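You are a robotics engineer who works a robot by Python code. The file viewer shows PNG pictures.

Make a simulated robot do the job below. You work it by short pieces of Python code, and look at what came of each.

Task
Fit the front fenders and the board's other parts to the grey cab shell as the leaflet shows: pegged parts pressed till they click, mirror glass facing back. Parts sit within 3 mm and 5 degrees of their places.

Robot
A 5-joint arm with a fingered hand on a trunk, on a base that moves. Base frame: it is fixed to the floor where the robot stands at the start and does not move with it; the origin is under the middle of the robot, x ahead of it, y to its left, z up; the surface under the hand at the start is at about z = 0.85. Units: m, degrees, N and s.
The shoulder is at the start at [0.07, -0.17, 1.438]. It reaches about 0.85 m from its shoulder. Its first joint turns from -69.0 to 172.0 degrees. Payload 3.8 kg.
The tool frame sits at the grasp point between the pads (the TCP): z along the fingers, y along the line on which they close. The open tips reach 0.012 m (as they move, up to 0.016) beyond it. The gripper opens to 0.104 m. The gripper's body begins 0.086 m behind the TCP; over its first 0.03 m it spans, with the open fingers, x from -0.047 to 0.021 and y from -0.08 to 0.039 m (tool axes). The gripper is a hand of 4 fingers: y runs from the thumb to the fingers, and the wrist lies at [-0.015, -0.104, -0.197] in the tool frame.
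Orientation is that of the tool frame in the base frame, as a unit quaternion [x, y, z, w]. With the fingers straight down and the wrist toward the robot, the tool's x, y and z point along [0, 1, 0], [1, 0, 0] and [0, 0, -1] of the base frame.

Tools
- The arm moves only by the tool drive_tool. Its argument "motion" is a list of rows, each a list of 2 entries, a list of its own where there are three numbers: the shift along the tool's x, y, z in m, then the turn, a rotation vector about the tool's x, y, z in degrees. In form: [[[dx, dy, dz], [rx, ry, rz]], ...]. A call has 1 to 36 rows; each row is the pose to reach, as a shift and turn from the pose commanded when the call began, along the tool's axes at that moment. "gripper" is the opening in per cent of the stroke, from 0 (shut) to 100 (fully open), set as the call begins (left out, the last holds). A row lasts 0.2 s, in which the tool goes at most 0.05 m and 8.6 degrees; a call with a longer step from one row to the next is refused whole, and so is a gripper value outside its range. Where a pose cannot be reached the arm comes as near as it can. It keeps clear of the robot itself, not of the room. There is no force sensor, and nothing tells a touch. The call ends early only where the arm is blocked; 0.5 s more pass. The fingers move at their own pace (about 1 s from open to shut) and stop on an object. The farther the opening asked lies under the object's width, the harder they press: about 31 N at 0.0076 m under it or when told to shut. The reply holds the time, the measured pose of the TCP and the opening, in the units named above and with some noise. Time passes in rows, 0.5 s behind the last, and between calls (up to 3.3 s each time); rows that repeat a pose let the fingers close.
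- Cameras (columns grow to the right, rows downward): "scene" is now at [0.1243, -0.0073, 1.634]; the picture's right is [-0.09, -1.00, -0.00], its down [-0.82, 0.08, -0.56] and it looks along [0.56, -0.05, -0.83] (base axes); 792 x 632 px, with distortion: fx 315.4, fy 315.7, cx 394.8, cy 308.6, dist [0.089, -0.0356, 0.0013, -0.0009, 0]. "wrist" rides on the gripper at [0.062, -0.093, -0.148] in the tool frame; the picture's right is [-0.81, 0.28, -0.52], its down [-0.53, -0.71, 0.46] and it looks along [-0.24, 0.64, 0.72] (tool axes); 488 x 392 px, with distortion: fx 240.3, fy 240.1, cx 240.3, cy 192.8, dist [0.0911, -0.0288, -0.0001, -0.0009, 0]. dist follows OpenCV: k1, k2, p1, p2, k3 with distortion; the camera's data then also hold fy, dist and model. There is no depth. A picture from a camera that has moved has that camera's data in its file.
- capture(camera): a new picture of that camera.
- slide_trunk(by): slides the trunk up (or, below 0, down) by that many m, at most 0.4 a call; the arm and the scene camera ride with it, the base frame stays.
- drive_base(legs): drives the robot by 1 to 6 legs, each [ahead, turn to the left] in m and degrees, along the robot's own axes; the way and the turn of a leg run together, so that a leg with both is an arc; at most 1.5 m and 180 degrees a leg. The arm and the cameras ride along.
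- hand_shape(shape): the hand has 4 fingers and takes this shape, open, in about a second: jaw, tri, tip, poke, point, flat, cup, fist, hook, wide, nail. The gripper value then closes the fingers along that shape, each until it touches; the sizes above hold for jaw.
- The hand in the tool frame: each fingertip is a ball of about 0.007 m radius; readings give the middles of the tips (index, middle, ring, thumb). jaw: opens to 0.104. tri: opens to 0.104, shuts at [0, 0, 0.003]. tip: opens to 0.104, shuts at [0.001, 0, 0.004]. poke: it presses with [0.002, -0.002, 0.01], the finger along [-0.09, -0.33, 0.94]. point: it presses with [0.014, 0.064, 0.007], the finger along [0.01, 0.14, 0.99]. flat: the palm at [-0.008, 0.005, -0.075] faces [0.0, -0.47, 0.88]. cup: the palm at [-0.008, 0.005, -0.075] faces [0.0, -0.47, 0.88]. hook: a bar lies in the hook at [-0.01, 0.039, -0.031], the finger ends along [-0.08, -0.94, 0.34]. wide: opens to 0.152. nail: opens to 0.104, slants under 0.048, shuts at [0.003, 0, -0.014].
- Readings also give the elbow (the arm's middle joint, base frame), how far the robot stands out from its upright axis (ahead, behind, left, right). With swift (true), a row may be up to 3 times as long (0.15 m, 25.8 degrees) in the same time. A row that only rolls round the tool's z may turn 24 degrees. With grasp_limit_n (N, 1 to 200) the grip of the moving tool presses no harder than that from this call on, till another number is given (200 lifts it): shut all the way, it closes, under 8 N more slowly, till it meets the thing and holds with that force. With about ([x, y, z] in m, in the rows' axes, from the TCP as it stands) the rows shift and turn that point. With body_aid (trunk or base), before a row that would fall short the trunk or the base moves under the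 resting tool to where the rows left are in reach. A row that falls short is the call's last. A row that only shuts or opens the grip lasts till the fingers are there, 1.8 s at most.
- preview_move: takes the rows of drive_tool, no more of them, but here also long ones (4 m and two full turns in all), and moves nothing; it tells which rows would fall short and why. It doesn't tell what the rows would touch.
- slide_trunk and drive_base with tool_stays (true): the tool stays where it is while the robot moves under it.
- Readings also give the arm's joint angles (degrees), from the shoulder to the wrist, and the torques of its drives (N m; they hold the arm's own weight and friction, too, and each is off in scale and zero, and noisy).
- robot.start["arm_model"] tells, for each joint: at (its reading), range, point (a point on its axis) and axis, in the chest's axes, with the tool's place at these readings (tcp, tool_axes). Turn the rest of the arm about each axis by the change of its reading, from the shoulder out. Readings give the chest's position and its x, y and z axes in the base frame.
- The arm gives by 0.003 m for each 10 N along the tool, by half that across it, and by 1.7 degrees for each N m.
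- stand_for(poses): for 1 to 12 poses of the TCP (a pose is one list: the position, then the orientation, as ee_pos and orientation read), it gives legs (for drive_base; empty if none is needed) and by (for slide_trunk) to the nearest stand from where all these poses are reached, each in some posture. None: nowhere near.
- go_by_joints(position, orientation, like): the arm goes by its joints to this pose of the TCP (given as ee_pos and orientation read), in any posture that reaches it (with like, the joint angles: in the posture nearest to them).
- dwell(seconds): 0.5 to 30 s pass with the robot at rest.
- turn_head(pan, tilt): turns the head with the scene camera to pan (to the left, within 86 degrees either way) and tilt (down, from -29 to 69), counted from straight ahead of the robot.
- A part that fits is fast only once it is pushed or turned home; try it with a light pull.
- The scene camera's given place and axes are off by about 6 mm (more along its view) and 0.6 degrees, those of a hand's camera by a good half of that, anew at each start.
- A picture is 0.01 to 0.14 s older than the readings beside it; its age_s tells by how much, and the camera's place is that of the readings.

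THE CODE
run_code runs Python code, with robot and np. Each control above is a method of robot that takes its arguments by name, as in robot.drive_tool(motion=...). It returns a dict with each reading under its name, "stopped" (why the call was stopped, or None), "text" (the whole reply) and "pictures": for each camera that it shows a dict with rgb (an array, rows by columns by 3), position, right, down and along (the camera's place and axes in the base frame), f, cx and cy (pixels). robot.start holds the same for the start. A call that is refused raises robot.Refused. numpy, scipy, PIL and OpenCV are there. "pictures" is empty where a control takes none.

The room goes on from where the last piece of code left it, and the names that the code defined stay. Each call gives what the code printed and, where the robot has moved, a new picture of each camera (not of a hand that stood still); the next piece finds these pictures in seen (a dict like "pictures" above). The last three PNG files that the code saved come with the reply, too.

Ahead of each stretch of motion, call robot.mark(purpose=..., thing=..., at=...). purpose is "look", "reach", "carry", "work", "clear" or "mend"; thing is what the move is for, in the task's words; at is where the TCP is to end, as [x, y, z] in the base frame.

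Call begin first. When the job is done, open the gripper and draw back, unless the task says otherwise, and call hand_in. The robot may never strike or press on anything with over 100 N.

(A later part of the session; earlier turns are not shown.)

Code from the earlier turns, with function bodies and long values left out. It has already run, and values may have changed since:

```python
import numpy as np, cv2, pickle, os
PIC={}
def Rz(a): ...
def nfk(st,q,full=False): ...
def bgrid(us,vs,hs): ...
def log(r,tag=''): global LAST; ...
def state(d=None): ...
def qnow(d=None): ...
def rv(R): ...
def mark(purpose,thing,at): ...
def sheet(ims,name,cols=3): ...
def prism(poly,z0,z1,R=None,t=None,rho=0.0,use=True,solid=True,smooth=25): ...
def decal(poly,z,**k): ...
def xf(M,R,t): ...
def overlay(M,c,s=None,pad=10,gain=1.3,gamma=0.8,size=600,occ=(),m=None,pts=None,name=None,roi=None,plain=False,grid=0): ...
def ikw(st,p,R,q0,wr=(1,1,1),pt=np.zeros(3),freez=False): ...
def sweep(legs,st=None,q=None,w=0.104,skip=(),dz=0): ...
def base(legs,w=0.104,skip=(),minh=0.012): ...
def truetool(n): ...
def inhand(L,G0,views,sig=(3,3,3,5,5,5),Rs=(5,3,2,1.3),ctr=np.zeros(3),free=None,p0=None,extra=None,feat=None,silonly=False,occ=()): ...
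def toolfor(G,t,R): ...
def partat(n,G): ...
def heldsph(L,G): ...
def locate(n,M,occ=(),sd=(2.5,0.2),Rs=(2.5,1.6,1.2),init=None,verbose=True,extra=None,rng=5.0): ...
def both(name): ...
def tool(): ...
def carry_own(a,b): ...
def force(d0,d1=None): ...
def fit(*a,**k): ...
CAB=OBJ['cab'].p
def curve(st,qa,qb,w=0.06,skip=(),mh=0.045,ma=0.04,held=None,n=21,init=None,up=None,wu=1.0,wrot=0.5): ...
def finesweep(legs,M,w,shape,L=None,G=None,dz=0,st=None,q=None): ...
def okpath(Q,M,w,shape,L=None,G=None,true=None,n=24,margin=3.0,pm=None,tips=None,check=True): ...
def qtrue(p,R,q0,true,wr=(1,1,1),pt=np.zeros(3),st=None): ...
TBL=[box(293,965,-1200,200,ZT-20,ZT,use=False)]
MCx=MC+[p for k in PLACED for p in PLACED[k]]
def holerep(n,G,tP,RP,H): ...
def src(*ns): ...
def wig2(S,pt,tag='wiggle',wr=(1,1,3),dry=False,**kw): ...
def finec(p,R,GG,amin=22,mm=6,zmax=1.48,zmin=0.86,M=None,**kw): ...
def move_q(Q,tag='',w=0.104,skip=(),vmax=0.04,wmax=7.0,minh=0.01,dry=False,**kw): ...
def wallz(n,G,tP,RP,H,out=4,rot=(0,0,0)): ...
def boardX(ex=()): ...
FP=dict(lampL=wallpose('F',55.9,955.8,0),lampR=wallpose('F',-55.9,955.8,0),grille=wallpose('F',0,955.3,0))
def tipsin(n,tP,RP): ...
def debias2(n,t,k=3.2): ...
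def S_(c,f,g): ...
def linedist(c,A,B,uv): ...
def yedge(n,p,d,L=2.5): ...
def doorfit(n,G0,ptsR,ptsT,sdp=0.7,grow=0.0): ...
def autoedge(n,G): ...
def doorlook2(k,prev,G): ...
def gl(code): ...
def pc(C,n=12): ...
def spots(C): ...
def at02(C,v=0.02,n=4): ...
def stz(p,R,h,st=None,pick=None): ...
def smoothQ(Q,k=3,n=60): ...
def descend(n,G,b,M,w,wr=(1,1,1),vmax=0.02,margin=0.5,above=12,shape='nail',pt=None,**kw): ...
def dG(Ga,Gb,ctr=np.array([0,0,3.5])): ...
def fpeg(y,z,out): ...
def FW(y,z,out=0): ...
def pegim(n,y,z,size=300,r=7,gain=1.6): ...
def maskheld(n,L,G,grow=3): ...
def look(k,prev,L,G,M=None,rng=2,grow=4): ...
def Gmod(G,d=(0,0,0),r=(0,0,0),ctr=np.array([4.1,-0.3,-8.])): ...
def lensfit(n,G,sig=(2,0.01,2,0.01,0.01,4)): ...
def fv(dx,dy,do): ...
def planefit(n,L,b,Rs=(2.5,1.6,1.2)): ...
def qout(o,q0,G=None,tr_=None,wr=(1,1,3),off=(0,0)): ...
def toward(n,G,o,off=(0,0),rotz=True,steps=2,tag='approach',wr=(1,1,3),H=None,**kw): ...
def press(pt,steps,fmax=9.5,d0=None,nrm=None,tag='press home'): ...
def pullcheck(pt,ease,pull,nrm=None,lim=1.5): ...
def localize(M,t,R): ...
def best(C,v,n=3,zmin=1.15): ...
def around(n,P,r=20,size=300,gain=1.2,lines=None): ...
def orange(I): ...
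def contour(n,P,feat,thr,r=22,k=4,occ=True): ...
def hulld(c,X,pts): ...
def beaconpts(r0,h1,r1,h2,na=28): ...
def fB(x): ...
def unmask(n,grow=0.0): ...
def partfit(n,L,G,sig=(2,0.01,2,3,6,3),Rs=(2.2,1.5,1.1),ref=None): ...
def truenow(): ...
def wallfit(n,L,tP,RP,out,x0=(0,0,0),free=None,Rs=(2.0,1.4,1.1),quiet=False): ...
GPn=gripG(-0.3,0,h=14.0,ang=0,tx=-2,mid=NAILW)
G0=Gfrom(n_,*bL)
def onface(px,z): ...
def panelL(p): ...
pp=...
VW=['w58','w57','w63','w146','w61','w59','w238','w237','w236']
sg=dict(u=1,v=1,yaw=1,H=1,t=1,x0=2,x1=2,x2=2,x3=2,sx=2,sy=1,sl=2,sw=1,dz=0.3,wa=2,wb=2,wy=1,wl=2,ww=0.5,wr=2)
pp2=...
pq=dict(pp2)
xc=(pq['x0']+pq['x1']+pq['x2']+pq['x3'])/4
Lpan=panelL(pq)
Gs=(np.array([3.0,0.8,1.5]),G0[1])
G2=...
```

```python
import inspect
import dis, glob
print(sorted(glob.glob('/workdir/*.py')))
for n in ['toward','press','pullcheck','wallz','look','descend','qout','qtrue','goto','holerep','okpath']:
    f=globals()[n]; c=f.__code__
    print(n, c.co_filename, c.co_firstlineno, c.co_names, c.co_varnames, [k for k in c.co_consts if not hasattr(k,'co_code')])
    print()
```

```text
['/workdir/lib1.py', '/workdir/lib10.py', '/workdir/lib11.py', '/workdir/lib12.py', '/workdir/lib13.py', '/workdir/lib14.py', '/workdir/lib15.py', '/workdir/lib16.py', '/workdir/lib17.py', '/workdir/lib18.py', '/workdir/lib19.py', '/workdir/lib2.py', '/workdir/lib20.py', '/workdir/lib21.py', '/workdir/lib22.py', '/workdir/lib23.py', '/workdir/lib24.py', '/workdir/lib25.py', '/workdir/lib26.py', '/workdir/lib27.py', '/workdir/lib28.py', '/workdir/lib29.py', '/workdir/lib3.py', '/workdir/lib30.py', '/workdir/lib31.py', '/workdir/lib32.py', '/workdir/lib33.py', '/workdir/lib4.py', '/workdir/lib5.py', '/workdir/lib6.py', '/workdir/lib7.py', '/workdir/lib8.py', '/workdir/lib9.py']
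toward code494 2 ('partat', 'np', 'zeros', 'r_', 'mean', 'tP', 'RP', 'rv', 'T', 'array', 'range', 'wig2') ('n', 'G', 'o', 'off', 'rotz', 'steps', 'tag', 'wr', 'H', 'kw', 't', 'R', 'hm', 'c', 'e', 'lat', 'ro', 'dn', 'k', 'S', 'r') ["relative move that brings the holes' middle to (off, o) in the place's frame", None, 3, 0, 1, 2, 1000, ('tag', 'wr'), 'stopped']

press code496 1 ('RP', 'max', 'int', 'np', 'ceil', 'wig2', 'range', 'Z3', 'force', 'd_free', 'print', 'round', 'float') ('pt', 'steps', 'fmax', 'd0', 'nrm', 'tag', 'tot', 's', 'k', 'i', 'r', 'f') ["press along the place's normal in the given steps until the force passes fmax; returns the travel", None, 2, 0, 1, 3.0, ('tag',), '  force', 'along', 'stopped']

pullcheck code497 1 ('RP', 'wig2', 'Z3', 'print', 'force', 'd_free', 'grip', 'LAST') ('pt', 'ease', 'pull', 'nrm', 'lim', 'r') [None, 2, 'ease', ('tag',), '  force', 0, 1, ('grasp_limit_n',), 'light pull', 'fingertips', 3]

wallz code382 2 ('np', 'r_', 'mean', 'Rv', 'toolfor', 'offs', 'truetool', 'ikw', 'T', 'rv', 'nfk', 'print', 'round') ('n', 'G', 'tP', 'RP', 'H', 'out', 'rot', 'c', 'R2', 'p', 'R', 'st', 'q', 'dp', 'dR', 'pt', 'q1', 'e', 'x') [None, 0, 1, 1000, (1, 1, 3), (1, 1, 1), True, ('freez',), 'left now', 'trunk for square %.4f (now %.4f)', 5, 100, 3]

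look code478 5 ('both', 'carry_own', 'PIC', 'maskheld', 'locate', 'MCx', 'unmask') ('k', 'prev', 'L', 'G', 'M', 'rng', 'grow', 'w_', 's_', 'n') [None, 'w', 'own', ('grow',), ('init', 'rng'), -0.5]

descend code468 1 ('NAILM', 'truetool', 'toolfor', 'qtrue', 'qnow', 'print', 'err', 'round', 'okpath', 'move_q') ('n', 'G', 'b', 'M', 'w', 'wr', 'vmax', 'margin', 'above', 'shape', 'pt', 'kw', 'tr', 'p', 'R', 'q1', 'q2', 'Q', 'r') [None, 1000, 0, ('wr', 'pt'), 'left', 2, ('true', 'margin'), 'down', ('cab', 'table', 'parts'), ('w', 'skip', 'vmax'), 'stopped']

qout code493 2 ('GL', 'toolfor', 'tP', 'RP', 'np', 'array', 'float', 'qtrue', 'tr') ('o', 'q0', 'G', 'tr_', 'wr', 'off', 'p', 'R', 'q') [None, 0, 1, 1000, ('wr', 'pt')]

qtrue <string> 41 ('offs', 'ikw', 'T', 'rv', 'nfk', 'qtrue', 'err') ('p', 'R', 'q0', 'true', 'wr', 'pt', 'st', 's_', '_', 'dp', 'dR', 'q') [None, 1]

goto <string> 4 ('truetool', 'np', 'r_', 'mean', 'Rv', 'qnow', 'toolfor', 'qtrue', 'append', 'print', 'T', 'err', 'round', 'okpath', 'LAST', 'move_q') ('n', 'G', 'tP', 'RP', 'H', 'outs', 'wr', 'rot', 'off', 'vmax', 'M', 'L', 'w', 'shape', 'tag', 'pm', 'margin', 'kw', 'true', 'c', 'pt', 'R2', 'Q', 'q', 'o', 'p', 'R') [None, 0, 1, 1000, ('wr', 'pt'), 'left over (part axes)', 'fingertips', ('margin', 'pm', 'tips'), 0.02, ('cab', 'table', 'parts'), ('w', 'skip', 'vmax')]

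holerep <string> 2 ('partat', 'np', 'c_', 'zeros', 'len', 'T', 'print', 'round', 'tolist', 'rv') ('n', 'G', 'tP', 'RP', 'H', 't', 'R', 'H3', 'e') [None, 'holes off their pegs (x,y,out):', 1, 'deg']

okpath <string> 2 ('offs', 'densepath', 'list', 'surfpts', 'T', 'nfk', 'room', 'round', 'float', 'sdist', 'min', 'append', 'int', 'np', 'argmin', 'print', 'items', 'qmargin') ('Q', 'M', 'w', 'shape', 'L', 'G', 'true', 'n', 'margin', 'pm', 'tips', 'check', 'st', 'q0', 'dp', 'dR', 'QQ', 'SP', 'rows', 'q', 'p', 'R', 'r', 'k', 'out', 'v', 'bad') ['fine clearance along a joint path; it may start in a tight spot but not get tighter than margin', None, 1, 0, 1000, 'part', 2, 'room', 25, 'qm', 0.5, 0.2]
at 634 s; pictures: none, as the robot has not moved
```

```python
GL=G2
w_,s_=both('241')
print(w_,s_) if not isinstance(w_,dict) else print(w_.keys())
from PIL import Image
im=PIC['w241']['rgb'] if isinstance(PIC['w241'],dict) else None
print(type(PIC['w241']), PIC['w241'].keys() if isinstance(PIC['w241'],dict) else dir(PIC['w241']))
print(np.abs(PIC['w241']['rgb'].astype(int)-PIC['w240']['rgb'].astype(int)).mean())
Image.fromarray(PIC['w241']['rgb']).resize((488*3,392*3),Image.LANCZOS).save('a.png')
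print(LAST.keys())
```

```text
dict_keys(['position', 'right', 'down', 'along', 'f', 'cx', 'cy', 'fy', 'dist', 'model', 'age_s', 'rgb', 'cam', 'read', 'name', 'given', 'mask'])
<class 'dict'> dict_keys(['position', 'right', 'down', 'along', 'f', 'cx', 'cy', 'fy', 'dist', 'model', 'age_s', 'rgb', 'cam', 'read', 'name', 'given', 'mask'])
0.7727030361324858
Traceback (most recent call last):
  File "code532", line 8, in <module>
    Image.fromarray(PIC['w241']['rgb']).resize((488*3,392*3),Image.LANCZOS).save('a.png')
    ~~~~~~~~~~~~~~~^^^^^^^^^^^^^^^^^^^^
TypeError: Cannot handle this data type: (1, 1, 3), <f4
at 634 s; pictures: none, as the robot has not moved
```

```python
def big(n,name='a.png',s=3,roi=None,gain=1.0,gamma=1.0):
    a=PIC[n]['rgb']
    if roi: a=a[roi[1]:roi[3],roi[0]:roi[2]]
    a=np.clip(255*(np.clip(a*gain/255,0,1))**gamma,0,255).astype(np.uint8)
    im=Image.fromarray(a).resize((int(a.shape[1]*s),int(a.shape[0]*s)),Image.LANCZOS)
    if name: im.save(name)
    return im
big('w241',gain=1.2,gamma=0.8)
print(LAST.keys()); print(LAST['fingertips'])
```

```text
dict_keys(['stopped', 'text', 't', 'ee_pos', 'orientation', 'gripper_width', 'shape', 'fingertips', 'joint angles', 'joint torques', 'elbow', "joints allow a turn about the tool's z of", 'trunk travel left (down, up)', 'robot x, y, heading', 'stands out', 'chest position', 'chest axes', 'head pan, tilt', 'tag'])
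[[0.001, 0.0292, -0.0143], [-0.0092, -0.0015, -0.0579], [-0.0245, -0.0039, -0.0655], [0.0017, -0.0292, -0.0144]]
at 634 s; pictures: a.png
```

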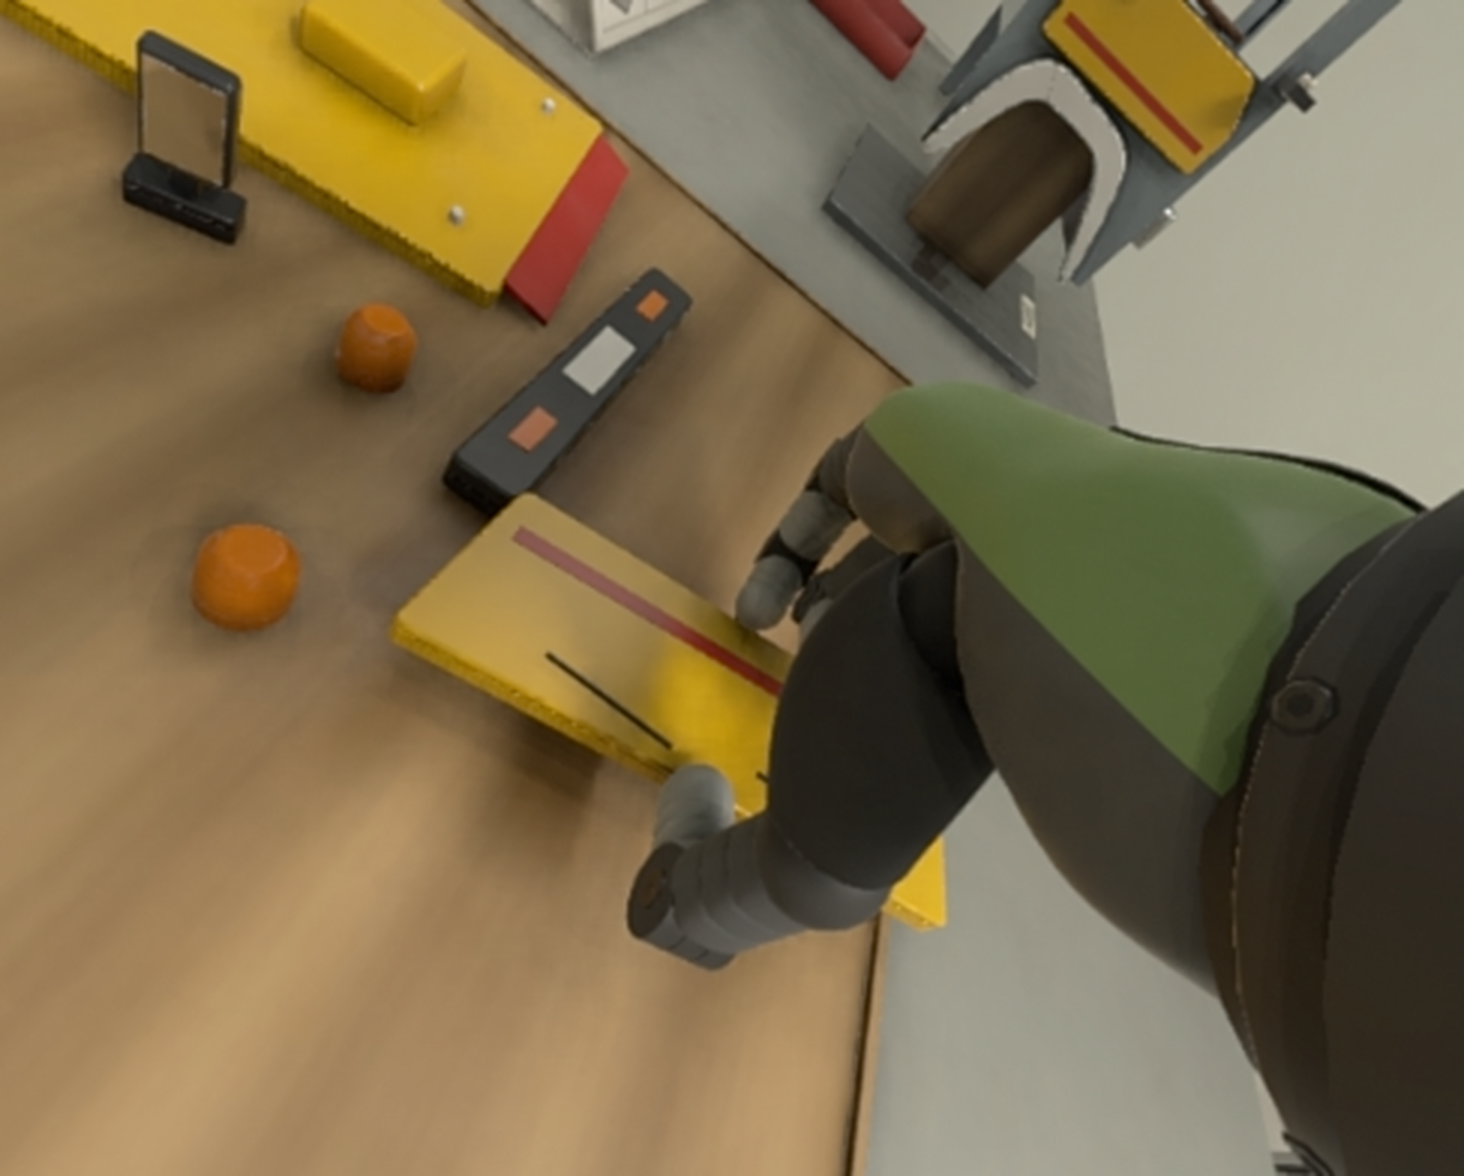

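```python
import linecache
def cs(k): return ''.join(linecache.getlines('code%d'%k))
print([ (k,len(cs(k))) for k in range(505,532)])
```

```text
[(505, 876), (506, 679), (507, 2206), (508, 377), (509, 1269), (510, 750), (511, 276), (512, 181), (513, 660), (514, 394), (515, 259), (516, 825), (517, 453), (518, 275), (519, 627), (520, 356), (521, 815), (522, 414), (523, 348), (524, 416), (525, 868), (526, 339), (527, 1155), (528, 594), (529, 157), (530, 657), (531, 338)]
at 634 s; pictures: none, as the robot has not moved
```

```python
tP,RP=FP['panel']; Hp=np.array([[-48.1,6.5],[48.1,6.5]]); print(tP,RP.round(2))
pT_,RT_=toolfor(GL,tP,RP); st=state()
C=finec(pT_,RT_,bgrid([st[0]],[st[1]],np.arange(2,14,2.)),hc=-0.06); pc(C)
for h in (8,12,16):
    legs=[[0,h-st[2]]]
    print(h,sweep(legs,w=0.043,skip=('parts',)),finesweep(legs,MCx+boardX(('panel',))+TBL,42,'nail',Lpan,GL))
```

```text
[ 420.7404 -592.96   1004.8   ] [[-0.01  0.   -1.  ]
 [-1.    0.    0.01]
 [ 0.    1.    0.  ]]
  u 0.02 v 0.02 h   2 z 1.447 q [ -36.   64.   70.   15. -114.] sens [ 2.4 -1.5 -2.5] arm 0.070
  u 0.02 v 0.02 h   4 z 1.464 q [ -35.   61.   65.   18. -115.] sens [ 2.1 -1.5 -2.3] arm 0.070
fine sweep {'hand': 24.5, 'part': 9.0}
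8 {'hand': 0.017, 'arm': 0.093, 'umax': 0.023, 'end': array([0.023 , 0.018 , 8.    , 1.4686])} 9.0
fine sweep {'hand': 24.5, 'part': 9.0}
12 {'hand': 0.017, 'arm': 0.093, 'umax': 0.023, 'end': array([ 0.023 ,  0.018 , 12.    ,  1.4686])} 9.0
fine sweep {'hand': 24.5, 'part': 9.0}
16 {'hand': 0.017, 'arm': 0.093, 'umax': 0.023, 'end': array([ 0.023 ,  0.018 , 16.    ,  1.4686])} 9.0
at 634 s; pictures: none, as the robot has not moved
```

```python
for ry in (0,-4,-8,3):
    G_=Gmod(GL,(0,0,0),(0,ry,0)); p,R=toolfor(G_,tP,RP)
    for h in (-2,0,2,4,6):
        s_=st.copy(); s_[2]=h; x=ikw(s_,p-np.array([-0.001,0.005,-0.003]),R,np.array([-36,64,70,15,-114.]),(1,1,1),G_[0]/1000,freez=True)
        s_[3]=x[5]/100; pp_,RR_=nfk(s_,x[:5])
        print(ry,h,x.round(1),np.linalg.norm(rv(R.T@RR_)).round(2))
```

```text
0 -2 [ -37.3   71.1   77.    11.3 -108.6  140.9] 0.0
0 0 [ -36.6   67.7   73.1   13.4 -110.8  142.8] 0.0
0 2 [ -35.7   64.5   69.    15.8 -112.9  144.6] 0.0
0 4 [ -34.7   61.5   64.5   18.3 -114.7  146.3] 0.0
0 6 [ -33.4   58.7   59.6   21.2 -116.4  148. ] 0.0
-4 -2 [ -36.1   69.2   78.8    6.  -108.2  141.6] 0.0
-4 0 [ -35.2   65.5   74.6    8.4 -110.7  143.6] 0.0
-4 2 [ -34.    62.    70.    11.  -113.1  145.6] 0.0
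-4 4 [ -32.6   58.8   64.9   14.  -115.2  147.6] 0.0
-4 6 [ -31.    55.9   59.4   17.2 -117.1  149.4] 0.0
-8 -2 [ -34.8   67.3   80.6    0.8 -107.8  142.1] 0.0
-8 0 [ -33.5   63.2   75.8    3.5 -110.8  144.5] 0.0
-8 2 [ -31.9   59.4   70.5    6.5 -113.6  146.7] 0.0
-8 4 [ -30.1   55.9   64.7   10.  -116.1  148.9] 0.0
-8 6 [ -28.1   52.9   58.3   13.7 -118.3  151. ] 0.0
3 -2 [ -38.2   72.6   75.5   15.3 -108.9  140.3] 0.0
3 0 [ -37.6   69.3   71.9   17.2 -111.   142.1] 0.0
3 2 [ -36.9   66.2   68.    19.4 -112.8  143.8] 0.0
3 4 [ -36.    63.3   63.8   21.8 -114.6  145.4] 0.0
3 6 [ -35.    60.6   59.3   24.4 -116.1  146.9] 0.0
at 634 s; pictures: none, as the robot has not moved
```

```python
print(GPn[0],G0[0],G2[0])
r=robot.dwell(seconds=3); 
w_,s_=both('242')
a=PIC['w241']['rgb'][150:330,110:330].mean(2).astype(np.float32); b=PIC['w242']['rgb'][150:330,110:330].mean(2).astype(np.float32)
def shift(n1,n2,roi):
    a=PIC[n1]['rgb'][roi[1]:roi[3],roi[0]:roi[2]].mean(2).astype(np.float32); b=PIC[n2]['rgb'][roi[1]:roi[3],roi[0]:roi[2]].mean(2).astype(np.float32)
    W=np.eye(2,3,dtype=np.float32); cc,W=cv2.findTransformECC(a,b,W,cv2.MOTION_TRANSLATION,(3,100,1e-6),None,3); return W[:,2].round(2),round(cc,4)
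print('panel',shift('w241','w242',(128,175,240,240)),'far corner',shift('w241','w242',(298,285,320,314)),'beacon',shift('w241','w242',(55,165,110,220)), r['gripper_width'])
```

```text
[ 3.25   -0.6886  0.3915] [2.602  1.472  2.0754] [2.0843 1.3073 1.8307]
panel (array([0.68, 2.05], dtype=float32), 0.9837) far corner (array([ 2.59, -1.13], dtype=float32), 0.9827) beacon (array([-0.17,  1.11], dtype=float32), 0.9496) 0.0426
at 637 s; pictures: scene, wrist
```

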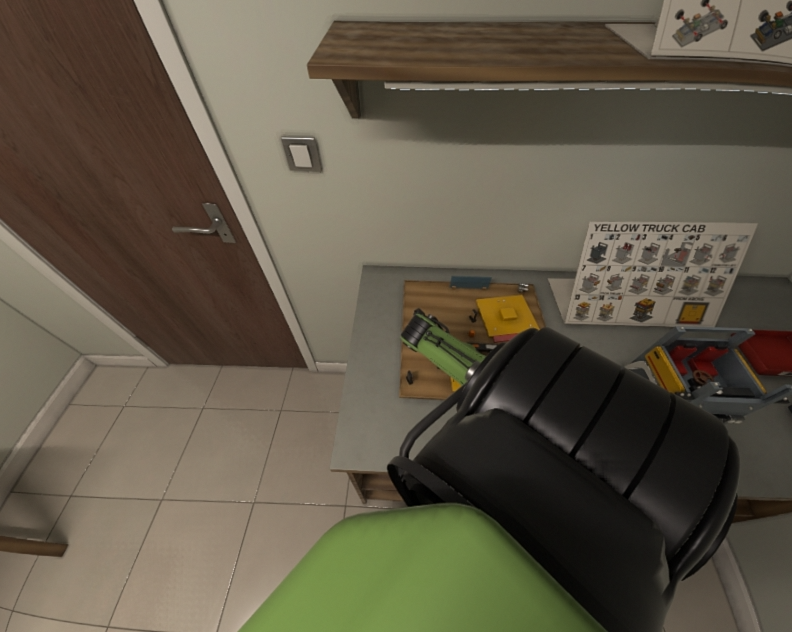

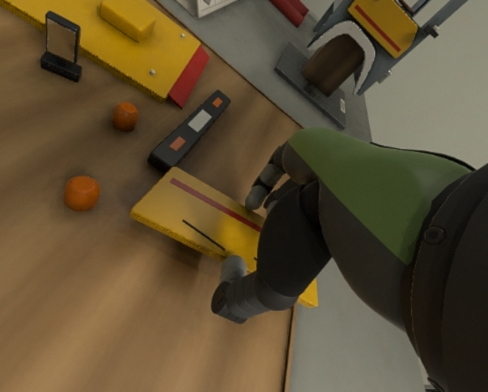

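```python
n_='w242'; PIC[n_]['own']=carry_own('w240',n_); maskheld(n_,Lpan,GL,grow=4); locate(n_,boardX(('panel',)),init=carry_own('w240',n_),rng=2); unmask(n_,-1.0)
for ry in (0,-3,3):
    G3=inhand(Lpan,Gmod(GL,(0,0,0),(0,ry,0)),[n_],sig=(2,2,2,2,6,3),Rs=(4,2.5,1.6,1.1),ctr=np.array([4.1,-0.3,-8.])); print(G3[0].round(2),rv(G3[1]@GPn[1].T).round(1)); print(tipsin(n_,*partat(n_,G3))[1])
t_,R_=partat(n_,G3); print(t_,rv(R_))
overlay(xf(Lpan,*partat(n_,G3)[::-1]),n_,size=900,gain=1.4,roi=(110,150,330,330),name='/workdir/a.png')
```

```text
w242 n 747 mad 0.44 true-cam [-0.5  1.7 -1. ] [ 0.18 -0.22  0.18] true-ee [-2.6  2.  -2.1] true-fk [-0.5  1.7 -1. ]
tx=-0.68(0.06) ty=0.18(0.11) tz=0.10(0.16) rx=0.38(0.14) ry=-0.92(0.17) rz=-1.38(0.11)
   w242:n607/0.17
[1.29 1.47 1.91] [-0.8 -3.7 -0.7]
[[0.1, -27.5, 16.3], [1.4, 30.9, 15.3]]
tx=-0.68(0.06) ty=0.18(0.11) tz=0.10(0.16) rx=0.41(0.15) ry=2.09(0.18) rz=-1.38(0.10)
   w242:n606/0.17
[1.28 1.48 1.91] [-0.8 -3.7 -0.7]
[[0.1, -27.5, 16.3], [1.5, 30.9, 15.3]]
tx=-0.68(0.06) ty=0.45(0.12) tz=0.53(0.19) rx=0.19(0.15) ry=-3.68(0.19) rz=-1.55(0.11)
   w242:n603/0.15
[1.33 1.78 2.35] [-0.9 -3.5 -0.9]
[[-0.0, -27.2, 16.7], [1.5, 31.1, 15.8]]
[550.9643 -99.6429 874.9324] [-2.0564  3.1386  2.9102]
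at 637 s; pictures: a.png
```

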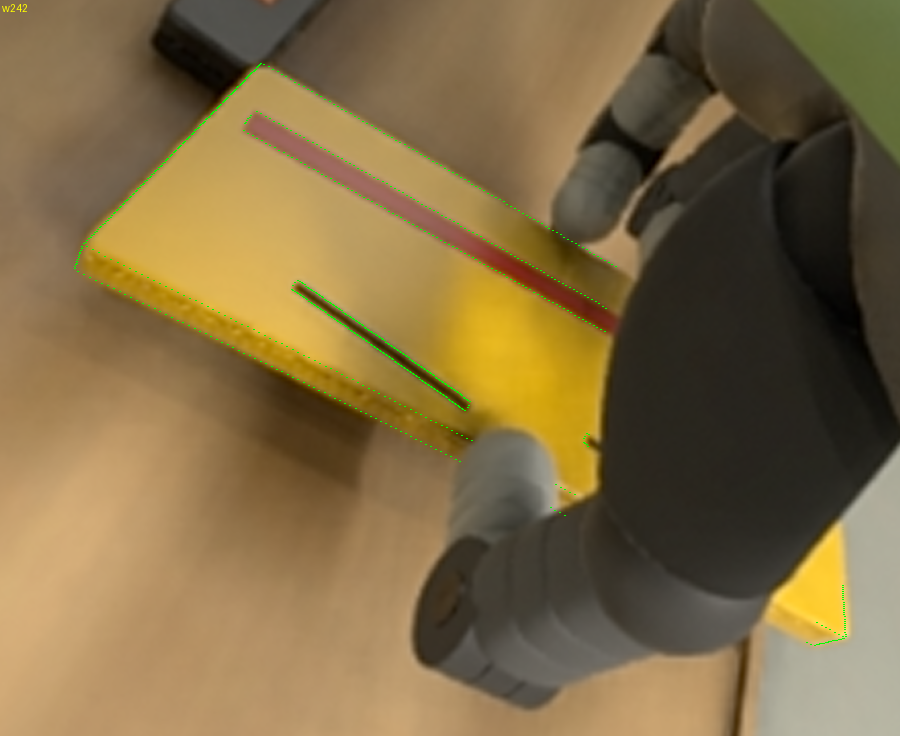

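```python
GL=(np.array([1.3,1.5,1.9]),G3[1]); st=state()
legs=[[0,2.5-st[2]]]
s1=sweep(legs,w=0.043,skip=('parts',)); s2=finesweep(legs,MCx+boardX(('panel',))+TBL,42,'nail',Lpan,GL); print(s1,s2)
assert s2>5
pT_,RT_=toolfor(GL,tP,RP); mark('carry','front panel',pT_)
r=base([[0,(2.5-st[2])/0.985]],w=0.043,skip=('parts',)); print(state(),r['gripper_width'])
n_=look('243','w242',Lpan,GL,M=MCx+boardX(('panel',)),rng=4); unmask(n_,-1)
G3=inhand(Lpan,GL,[n_],sig=(2,1,1,2,6,3),Rs=(4,2.5,1.6,1.1),ctr=np.array([4.1,-0.3,-8.])); print(G3[0].round(2),rv(G3[1]@GPn[1].T).round(1))
overlay(xf(Lpan,*partat(n_,G3)[::-1]),n_,size=700,gain=1.4,roi=(110,150,330,330),name='/workdir/a.png')
```

```text
fine sweep {'hand': 24.5, 'part': 8.2}
{'hand': 0.017, 'arm': 0.093, 'umax': 0.023, 'end': array([0.023 , 0.018 , 2.5   , 1.4686])} 8.2
{'hand': 0.017, 'arm': 0.093, 'umax': 0.023, 'end': array([0.023 , 0.018 , 1.8051, 1.4686])}
base None [0.0233 0.0179 2.1486 1.4687]
[0.0233 0.0179 2.1486 1.4687] 0.0426
w243 n 152 mad 0.14 true-cam [ 0.9  2.  -6.3] [-0.07 -0.66 -0.59] true-ee [ 1.   1.9 -6.9] true-fk [ 0.9  2.  -6.3]
tx=0.87(0.06) ty=0.42(0.11) tz=0.17(0.17) rx=0.42(0.14) ry=-0.68(0.19) rz=1.05(0.12)
   w243:n608/0.15
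[2.02 1.79 2.05] [-0.5 -4.2  0.2]
at 640 s; pictures: scene, wrist, a.png
```

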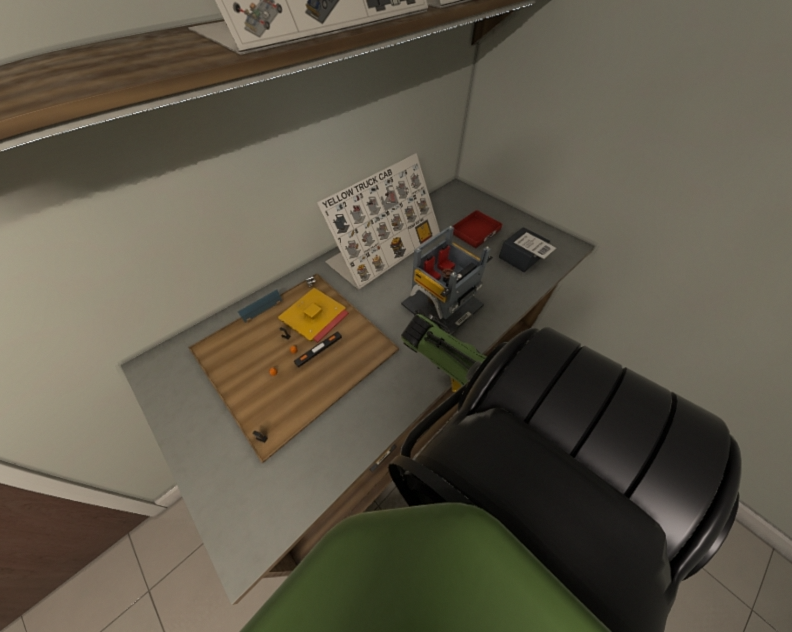

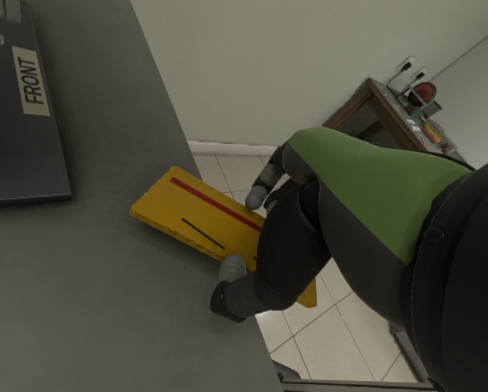

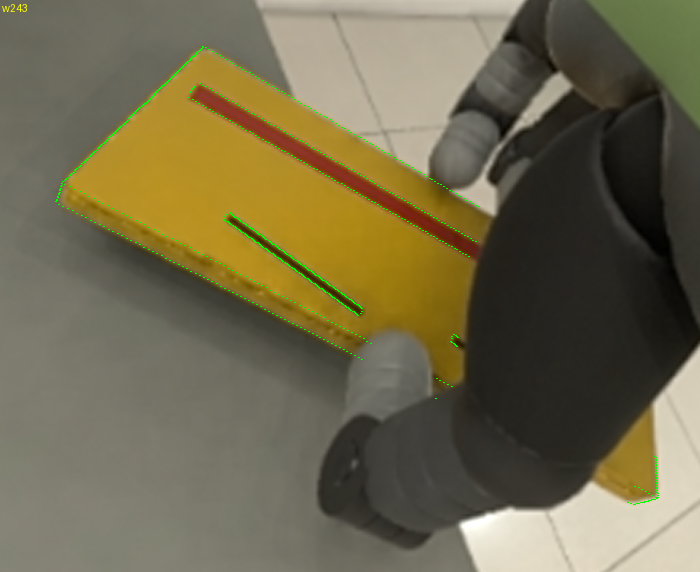

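```python
GL=(np.array([1.9,1.5,1.9]),G3[1]); st=state(); p0,R0=tool(); tr=(p0+np.array([-0.001,0.004,-0.004]),R0)
qT=np.array([-34,62,70,11,-113.]); qa=qout(70,qT); qb=qout(25,qa); print(qa,qb,qtrue.err)
Qc=curve(st,qnow(),qa,w=0.043,mh=0.04,held=heldsph(Lpan,GL))
Q=smoothQ(Qc+[qb],1.2); P=np.array([nfk(st,q)[0] for q in Q]); print(np.c_[(P[::4]*1000).round(0),np.array([nfk(st,q)[1][:,2] for q in Q[::4]]).round(2)])
okpath(Q,MCx+TBL+boardX(('panel',)),42,'nail',Lpan,GL,true=tr,margin=8,check=False)
move_q(Q,'panel to wall',w=0.043,skip=('cab',),dry=True)
```

```text
[ -41.4867   63.0287   59.4729   34.1817 -118.7418] [ -37.0845   62.1891   67.0342   17.7989 -114.3686] [-0.8265 -1.1817  0.0771]
[[ 301.   -455.    885.     -0.05   -0.04   -1.  ]
 [ 290.   -493.    911.     -0.15   -0.06   -0.99]
 [ 285.   -521.    933.     -0.27   -0.12   -0.95]
 [ 285.   -541.    948.     -0.38   -0.23   -0.9 ]
 [ 288.   -559.    955.     -0.43   -0.38   -0.82]
 [ 293.   -576.    956.     -0.41   -0.55   -0.73]
 [ 296.   -592.    954.     -0.31   -0.71   -0.64]
 [ 299.   -605.    952.     -0.15   -0.82   -0.55]
 [ 302.   -615.    950.      0.07   -0.88   -0.47]
 [ 306.   -620.    950.      0.32   -0.86   -0.4 ]
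 [ 314.   -620.    953.      0.56   -0.75   -0.34]
 [ 324.   -616.    961.      0.77   -0.58   -0.28]
 [ 336.   -610.    974.      0.91   -0.35   -0.2 ]
 [ 346.   -602.    993.      0.99   -0.1    -0.12]
 [ 363.   -595.   1009.      1.      0.06   -0.05]]
room {'part': (19.0, 1.0)} qm 14.3
[24, 21] rows {'hand': 0.017, 'at': 0.0, 'arm': 0.07, 'self': 0.136, 'qm': 14.3} every row is in reach
at 640 s; pictures: scene, wrist
```

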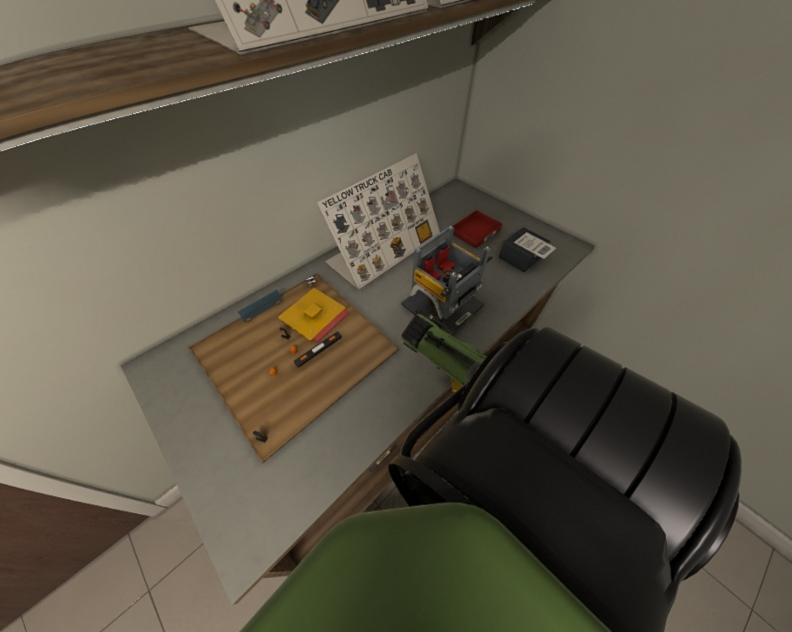

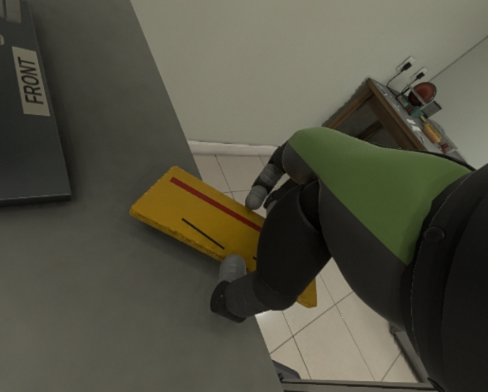

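```python
r=move_q(Q,'panel to wall',w=0.043,skip=('cab',),wmax=6.5); assert not r['stopped']; print(r['gripper_width'])
n_=look('244','w228',Lpan,GL,rng=4)
def panfit(n,G,sig=(2,0.7,1,2,6,3),L=None,ref=None):
    unmask(n,-1.0); G3=inhand(Lpan if L is None else L,G,[n],sig=sig,Rs=(4,2.5,1.6,1.1),ctr=np.array([4.1,-0.3,-8.])); print(G3[0].round(2),rv(G3[1]@(GPn if ref is None else ref)[1].T).round(1)); return G3
Gc=panfit(n_,GL); holerep(n_,Gc,tP,RP,Hp)
sheet([overlay(MCx,n_,size=800,gain=1.5,roi=(60,60,380,380)),overlay(xf(Lpan,*partat(n_,Gc)[::-1]),n_,size=800,gain=1.6,pad=25)],'/workdir/a.png',2)
```

```text
[26, 23] rows {'hand': 0.017, 'at': 0.0, 'arm': 0.07, 'self': 0.136, 'qm': 14.3} every row is in reach
t 650.3 stop None | st [0.0225 0.0175 2.2157 1.4687] q [ -37.2   62.3   67.1   17.8 -114.2] 
  tcp [ 0.3969 -0.5941  1.011 ] y [-0.0424  0.0017 -0.9991] z [ 0.9974 -0.0584 -0.0424] w 0.0426 nail
0.0426
w244 n 2155 mad 0.37 true-cam [-1.2  7.2 -3. ] [ 0.02 -0.05 -0.42] true-ee [-3.3  6.7 -3.5] true-fk [-1.2  7.2 -3. ]
tx=0.24(0.09) ty=-0.38(0.16) tz=1.30(0.27) rx=-1.83(0.18) ry=-4.69(0.27) rz=-0.58(0.15)
   w244:n595/0.16
[1.36 1.45 2.93] [-2.3 -8.9 -0.4]
w244 holes off their pegs (x,y,out): [[-3.5, 1.2, 28.7], [-4.0, 1.0, 19.4]] deg [-2.7  5.6  0. ]
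at 650 s; pictures: scene, wrist, a.png
```

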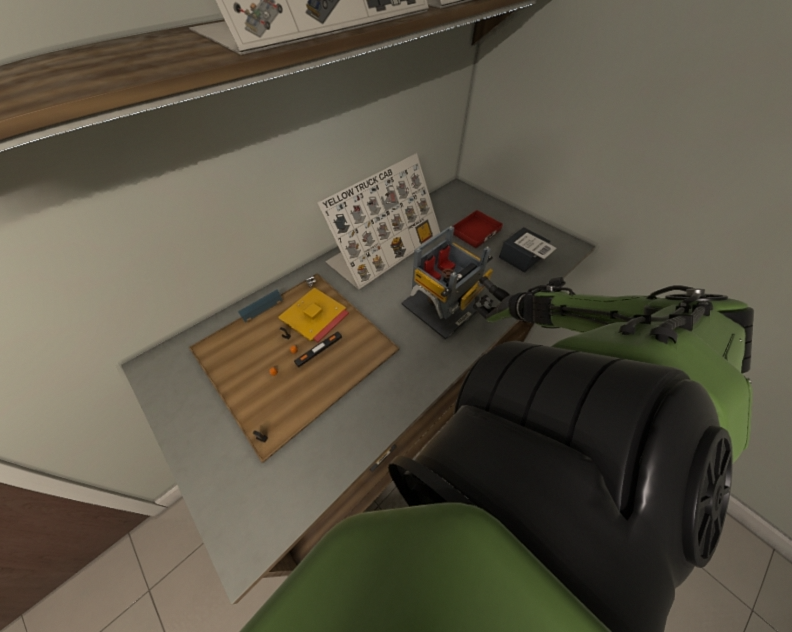

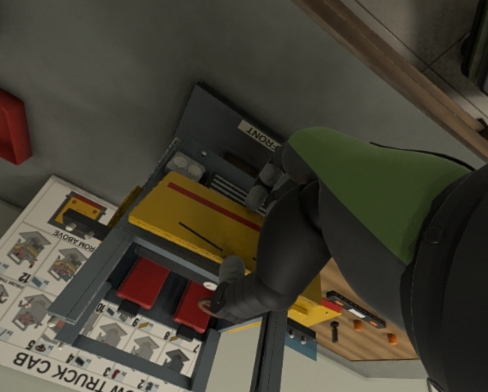

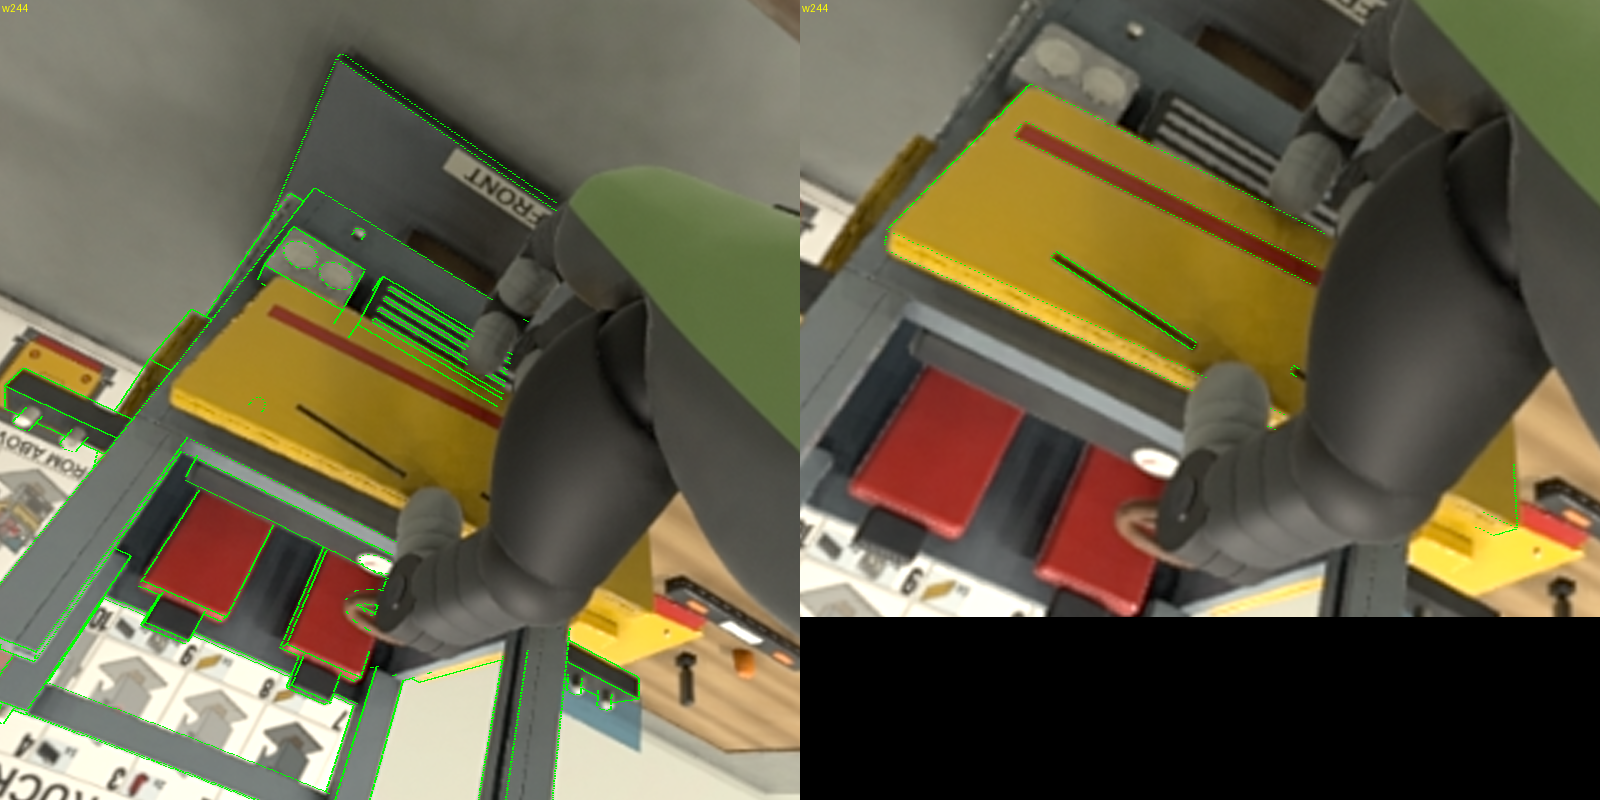

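```python
GL=Gc; z_=wallz(n_,GL,tP,RP,Hp,out=4); print(z_)
tr=truetool(n_)
for o_ in (20,12,8,4,0):
    q=qout(o_,qnow()); print(o_,q.round(1),qtrue.err.round(1))
print(tipsin(n_,*partat(n_,GL))[1])
print(FP['panel'][0], [ (k,np.round(v,1)) for k,v in CAB.items()])
```

```text
left now [-0.1  0.1 -0. ] trunk for square 1.4693 (now 1.4687) [ -31.8   58.9   67.2   12.3 -114.5]
1.4692918567125808
20 [ -36.1   61.7   67.7   15.1 -112.7] [-2.6 -2.8  0.2]
12 [ -34.1   60.5   67.7   13.5 -113.4] [-1.4 -1.3  0.1]
8 [ -33.1   59.8   67.6   12.8 -113.8] [-0.7 -0.7  0. ]
4 [ -32.    59.1   67.4   12.3 -114.3] [-0.1 -0.1  0. ]
0 [ -30.9   58.4   67.1   11.8 -114.9] [ 0.6  0.5 -0. ]
[[-1.1, -26.4, 16.1], [-0.9, 30.9, 16.9]]
[ 420.7404 -592.96   1004.8   ] [('u', np.float64(420.7)), ('v', np.float64(-592.5)), ('yaw', np.float64(-0.6)), ('W', np.float64(74.9)), ('L', np.float64(139.9)), ('tw', np.float64(5.6)), ('zt', np.float64(1028.8)), ('zb', np.float64(909.0)), ('zp', np.float64(1084.8)), ('a0', np.float64(14.3)), ('a1', np.float64(50.9)), ('za', np.float64(963.8)), ('fpl', np.float64(14.0)), ('fpw', np.float64(14.5)), ('rpl', np.float64(13.9)), ('rpw', np.float64(14.7)), ('m0', np.float64(0.2)), ('m1', np.float64(13.6)), ('mw', np.float64(103.9)), ('mz0', np.float64(1030.8)), ('mz1', np.float64(1037.1)), ('s0', np.float64(0.0)), ('s1', np.float64(2.9)), ('s2', np.float64(7.2)), ('s3', np.float64(14.0)), ('sw', np.float64(60.4)), ('tf', np.float64(9.8)), ('ztf', np.float64(1028.7)), ('tr', np.float64(6.0)), ('ztr', np.float64(1042.7)), ('bl', np.float64(5.7)), ('bz', np.float64(1074.9)), ('zf', np.float64(972.4)), ('b0', np.float64(-23.0)), ('b1', np.float64(163.9)), ('bw', np.float64(96.0)), ('bz1', np.float64(857.7)), ('ph', np.float64(3.4)), ('rx', np.float64(133.6)), ('ry', np.float64(66.9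)), ('fx', np.float64(8.1)), ('fy', np.float64(70.1)), ('mx', np.float64(7.6)), ('my1', np.float64(96.6)), ('my2', np.float64(84.4)), ('sx', np.float64(101.5)), ('sy1', np.float64(43.2)), ('sy2', np.float64(21.3)), ('d1x', np.float64(97.7)), ('d1z', np.float64(1010.8)), ('d2x', np.float64(32.0)), ('d2z', np.float64(998.6)), ('f1x', np.float64(93.0)), ('f1z', np.float64(970.8)), ('f2x', np.float64(48.8)), ('f2z', np.float64(966.4)), ('ly1', np.float64(64.5)), ('ly2', np.float64(47.5)), ('lz', np.float64(955.7)), ('gy', np.float64(22.2)), ('gz', np.float64(955.4)), ('by', np.float64(49.9)), ('buz', np.float64(921.8)), ('py1', np.float64(47.5)), ('pz1', np.float64(1011.2)), ('py2', np.float64(-48.6)), ('pz2', np.float64(1011.5)), ('dx', np.float64(25.0)), ('dy1', np.float64(40.2)), ('dy2', np.float64(-24.3)), ('pr', np.float64(2.2)), ('pl', np.float64(4.8)), ('pc', np.float64(0.9))]
at 650 s; pictures: none, as the robot has not moved
```

```python
qa=qout(18,qnow(),off=(0,-0.4)); qb=qout(9,qa,off=(0,-0.4)); print(qtrue.err)
Q=smoothQ([qa,qb],4); okpath(Q,MCx+TBL,42,'nail',Lpan,GL,true=tr,margin=1.5)
r=move_q(Q,'panel near',w=0.043,skip=('cab',),vmax=0.02); assert not r['stopped']
n_=look('245','w244',Lpan,GL); Gc=panfit(n_,GL); holerep(n_,Gc,tP,RP,Hp); d_free=LAST
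sheet([overlay(MCx,n_,size=800,gain=1.5,roi=(60,60,380,380)),overlay(xf(Lpan,*partat(n_,Gc)[::-1]),n_,size=800,gain=1.6,pad=25)],'/workdir/a.png',2)
```

```text
[-0.8327 -0.7791  0.0532]
room {'index': (11.8, 1.0), 'middle': (19.5, 1.0), 'ring': (21.6, 1.0), 'thumb': (18.1, 1.0), 'part': (7.8, 1.0)} qm 28.8
[1] rows {'hand': 0.109, 'at': 0.99, 'arm': 0.07, 'self': 0.263, 'qm': 28.8} every row is in reach
t 651.5 stop None | st [0.023  0.0176 2.2157 1.4687] q [ -33.3   59.9   67.7   12.7 -113.7] 
  tcp [ 0.4119 -0.596   1.0091] y [-0.0108  0.0066 -0.9999] z [ 0.9889 -0.1484 -0.0116] w 0.0426 nail
w245 n 2220 mad 0.39 true-cam [-1.2  6.8 -3.3] [-0.06 -0.04 -0.53] true-ee [-2.2  4.7 -3.5] true-fk [-1.2  6.8 -3.3]
tx=0.24(0.09) ty=-0.26(0.08) tz=-0.54(0.14) rx=0.32(0.15) ry=-0.66(0.20) rz=0.43(0.11)
   w245:n619/0.17
[1.46 1.12 2.37] [-2.  -9.5  0. ]
w245 holes off their pegs (x,y,out): [[0.4, 0.1, 9.9], [0.4, -0.7, 8.0]] deg [-0.6  1.1 -0.5]
at 652 s; pictures: scene, wrist, a.png
```

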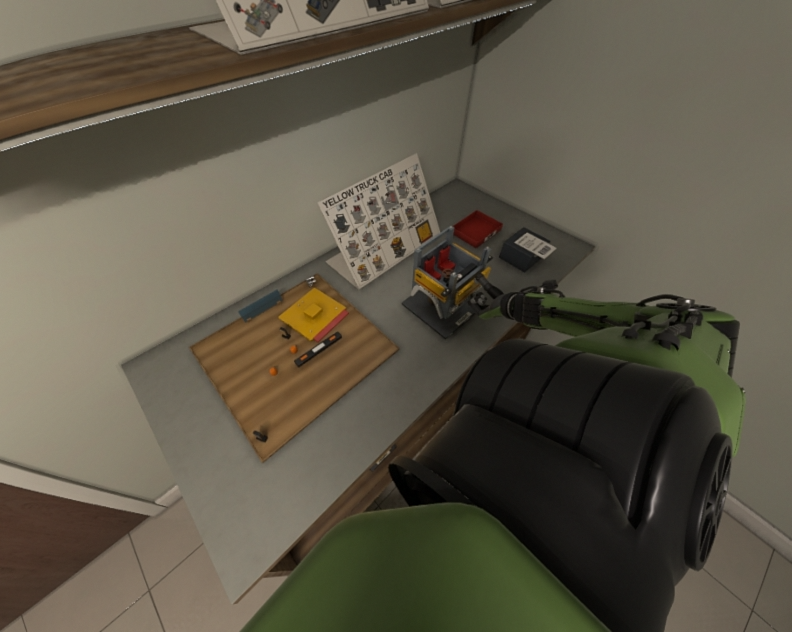

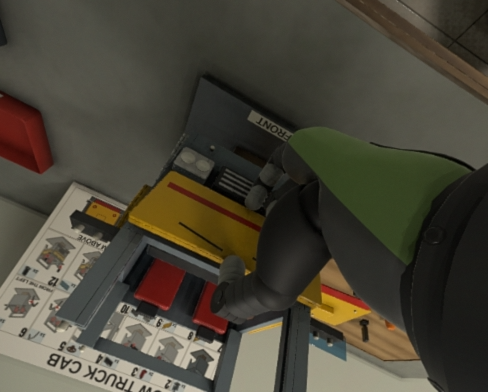

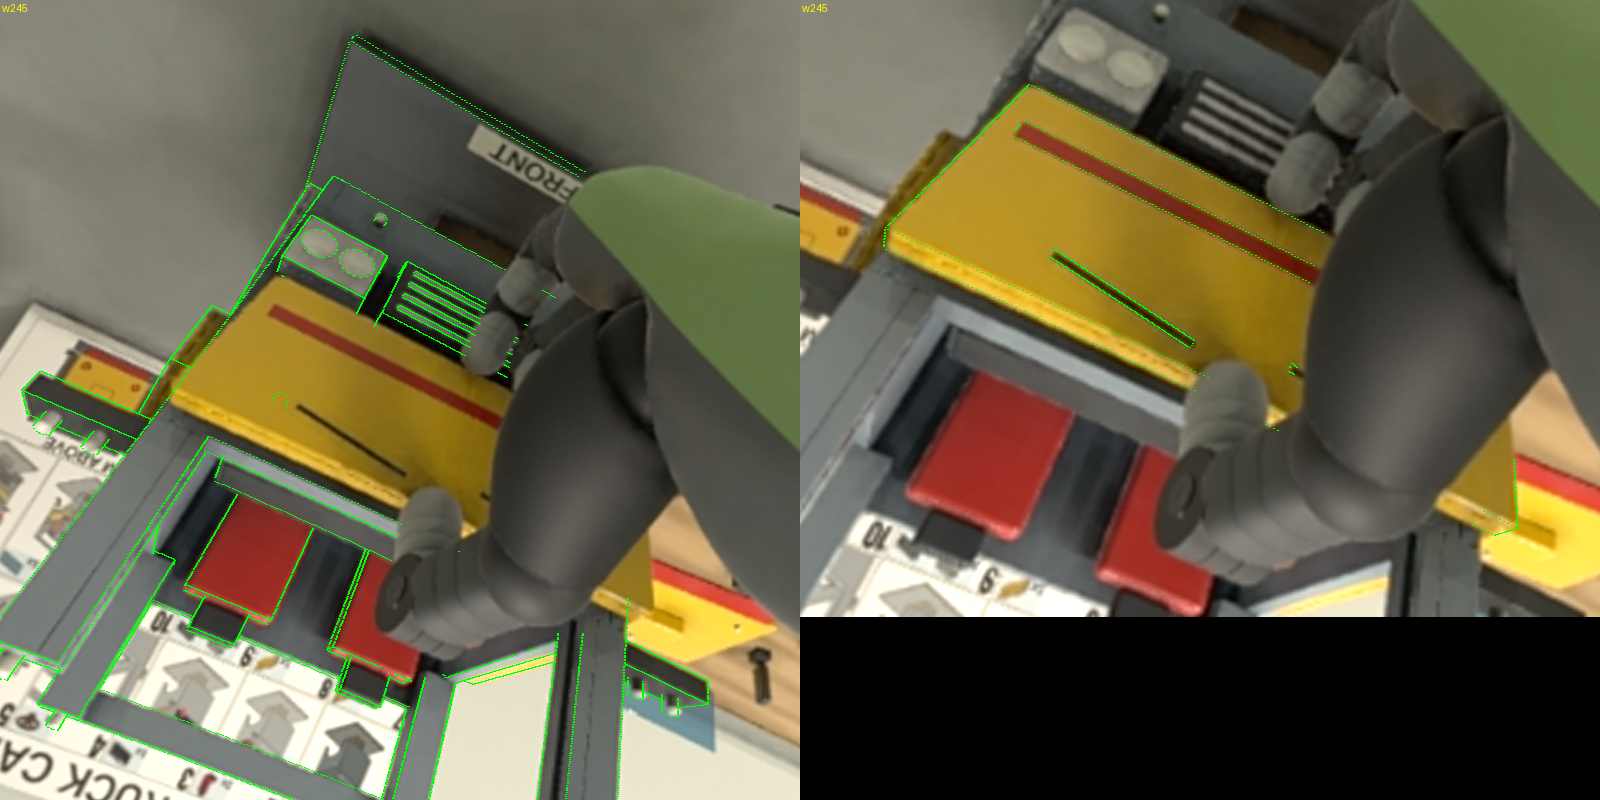

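```python
GL=Gc; ptl=(GL[0]+GL[1]@np.array([0,6.5,0]))/1000; pT_,RT_=toolfor(GL,tP,RP); mark('work','front panel',pT_)
cor=RP@np.array([-0.3,-0.1,0]); nrm=RP[:,2]; rz=RP@np.array([0,0,0.4])
r=wig2([(cor-nrm*2.5,rz),(cor-nrm*4.8,rz),(cor-nrm*7,rz)],ptl,tag='insert'); assert not r['stopped']; print(force(d_free))
n_=look('246','w245',Lpan,GL); Gc=panfit(n_,GL); holerep(n_,Gc,tP,RP,Hp)
p_,R_=truetool(n_); print('tool',((p_*1000-tP)@RP).round(1)); p_,R_=truetool('w245'); print('tool before',((p_*1000-tP)@RP).round(1))
sheet([overlay(xf(Lpan,*partat(n_,Gc)[::-1]),n_,size=800,gain=1.6,pad=25)],'/workdir/a.png',1)
```

```text
planned turn [-0.62 -0.97 -0.91] shift [ 7.   0.2 -0.1]
insert went [ 5.9  0.8 -0.9] [-0.65 -0.85 -0.74] w 0.0426 None
[ 2.7 -0.7 -3.1]
w246 n 2324 mad 0.51 true-cam [-1.2  6.  -2.7] [ 0.07 -0.   -0.31] true-ee [-2.   4.7 -3.2] true-fk [-1.2  6.  -2.7]
tx=1.02(0.09) ty=0.36(0.08) tz=0.03(0.12) rx=0.06(0.14) ry=0.27(0.20) rz=2.23(0.11)
   w246:n621/0.13
[2.47 1.36 2.41] [-1.7 -9.3  2.2]
w246 holes off their pegs (x,y,out): [[1.6, 0.9, 3.6], [1.5, -2.6, 2.9]] deg [ 0.7  0.4 -2.1]
tool [-1.5  0.5  5.2]
tool before [-1.5  0.8 11.1]
at 652 s; pictures: scene, wrist, a.png
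```

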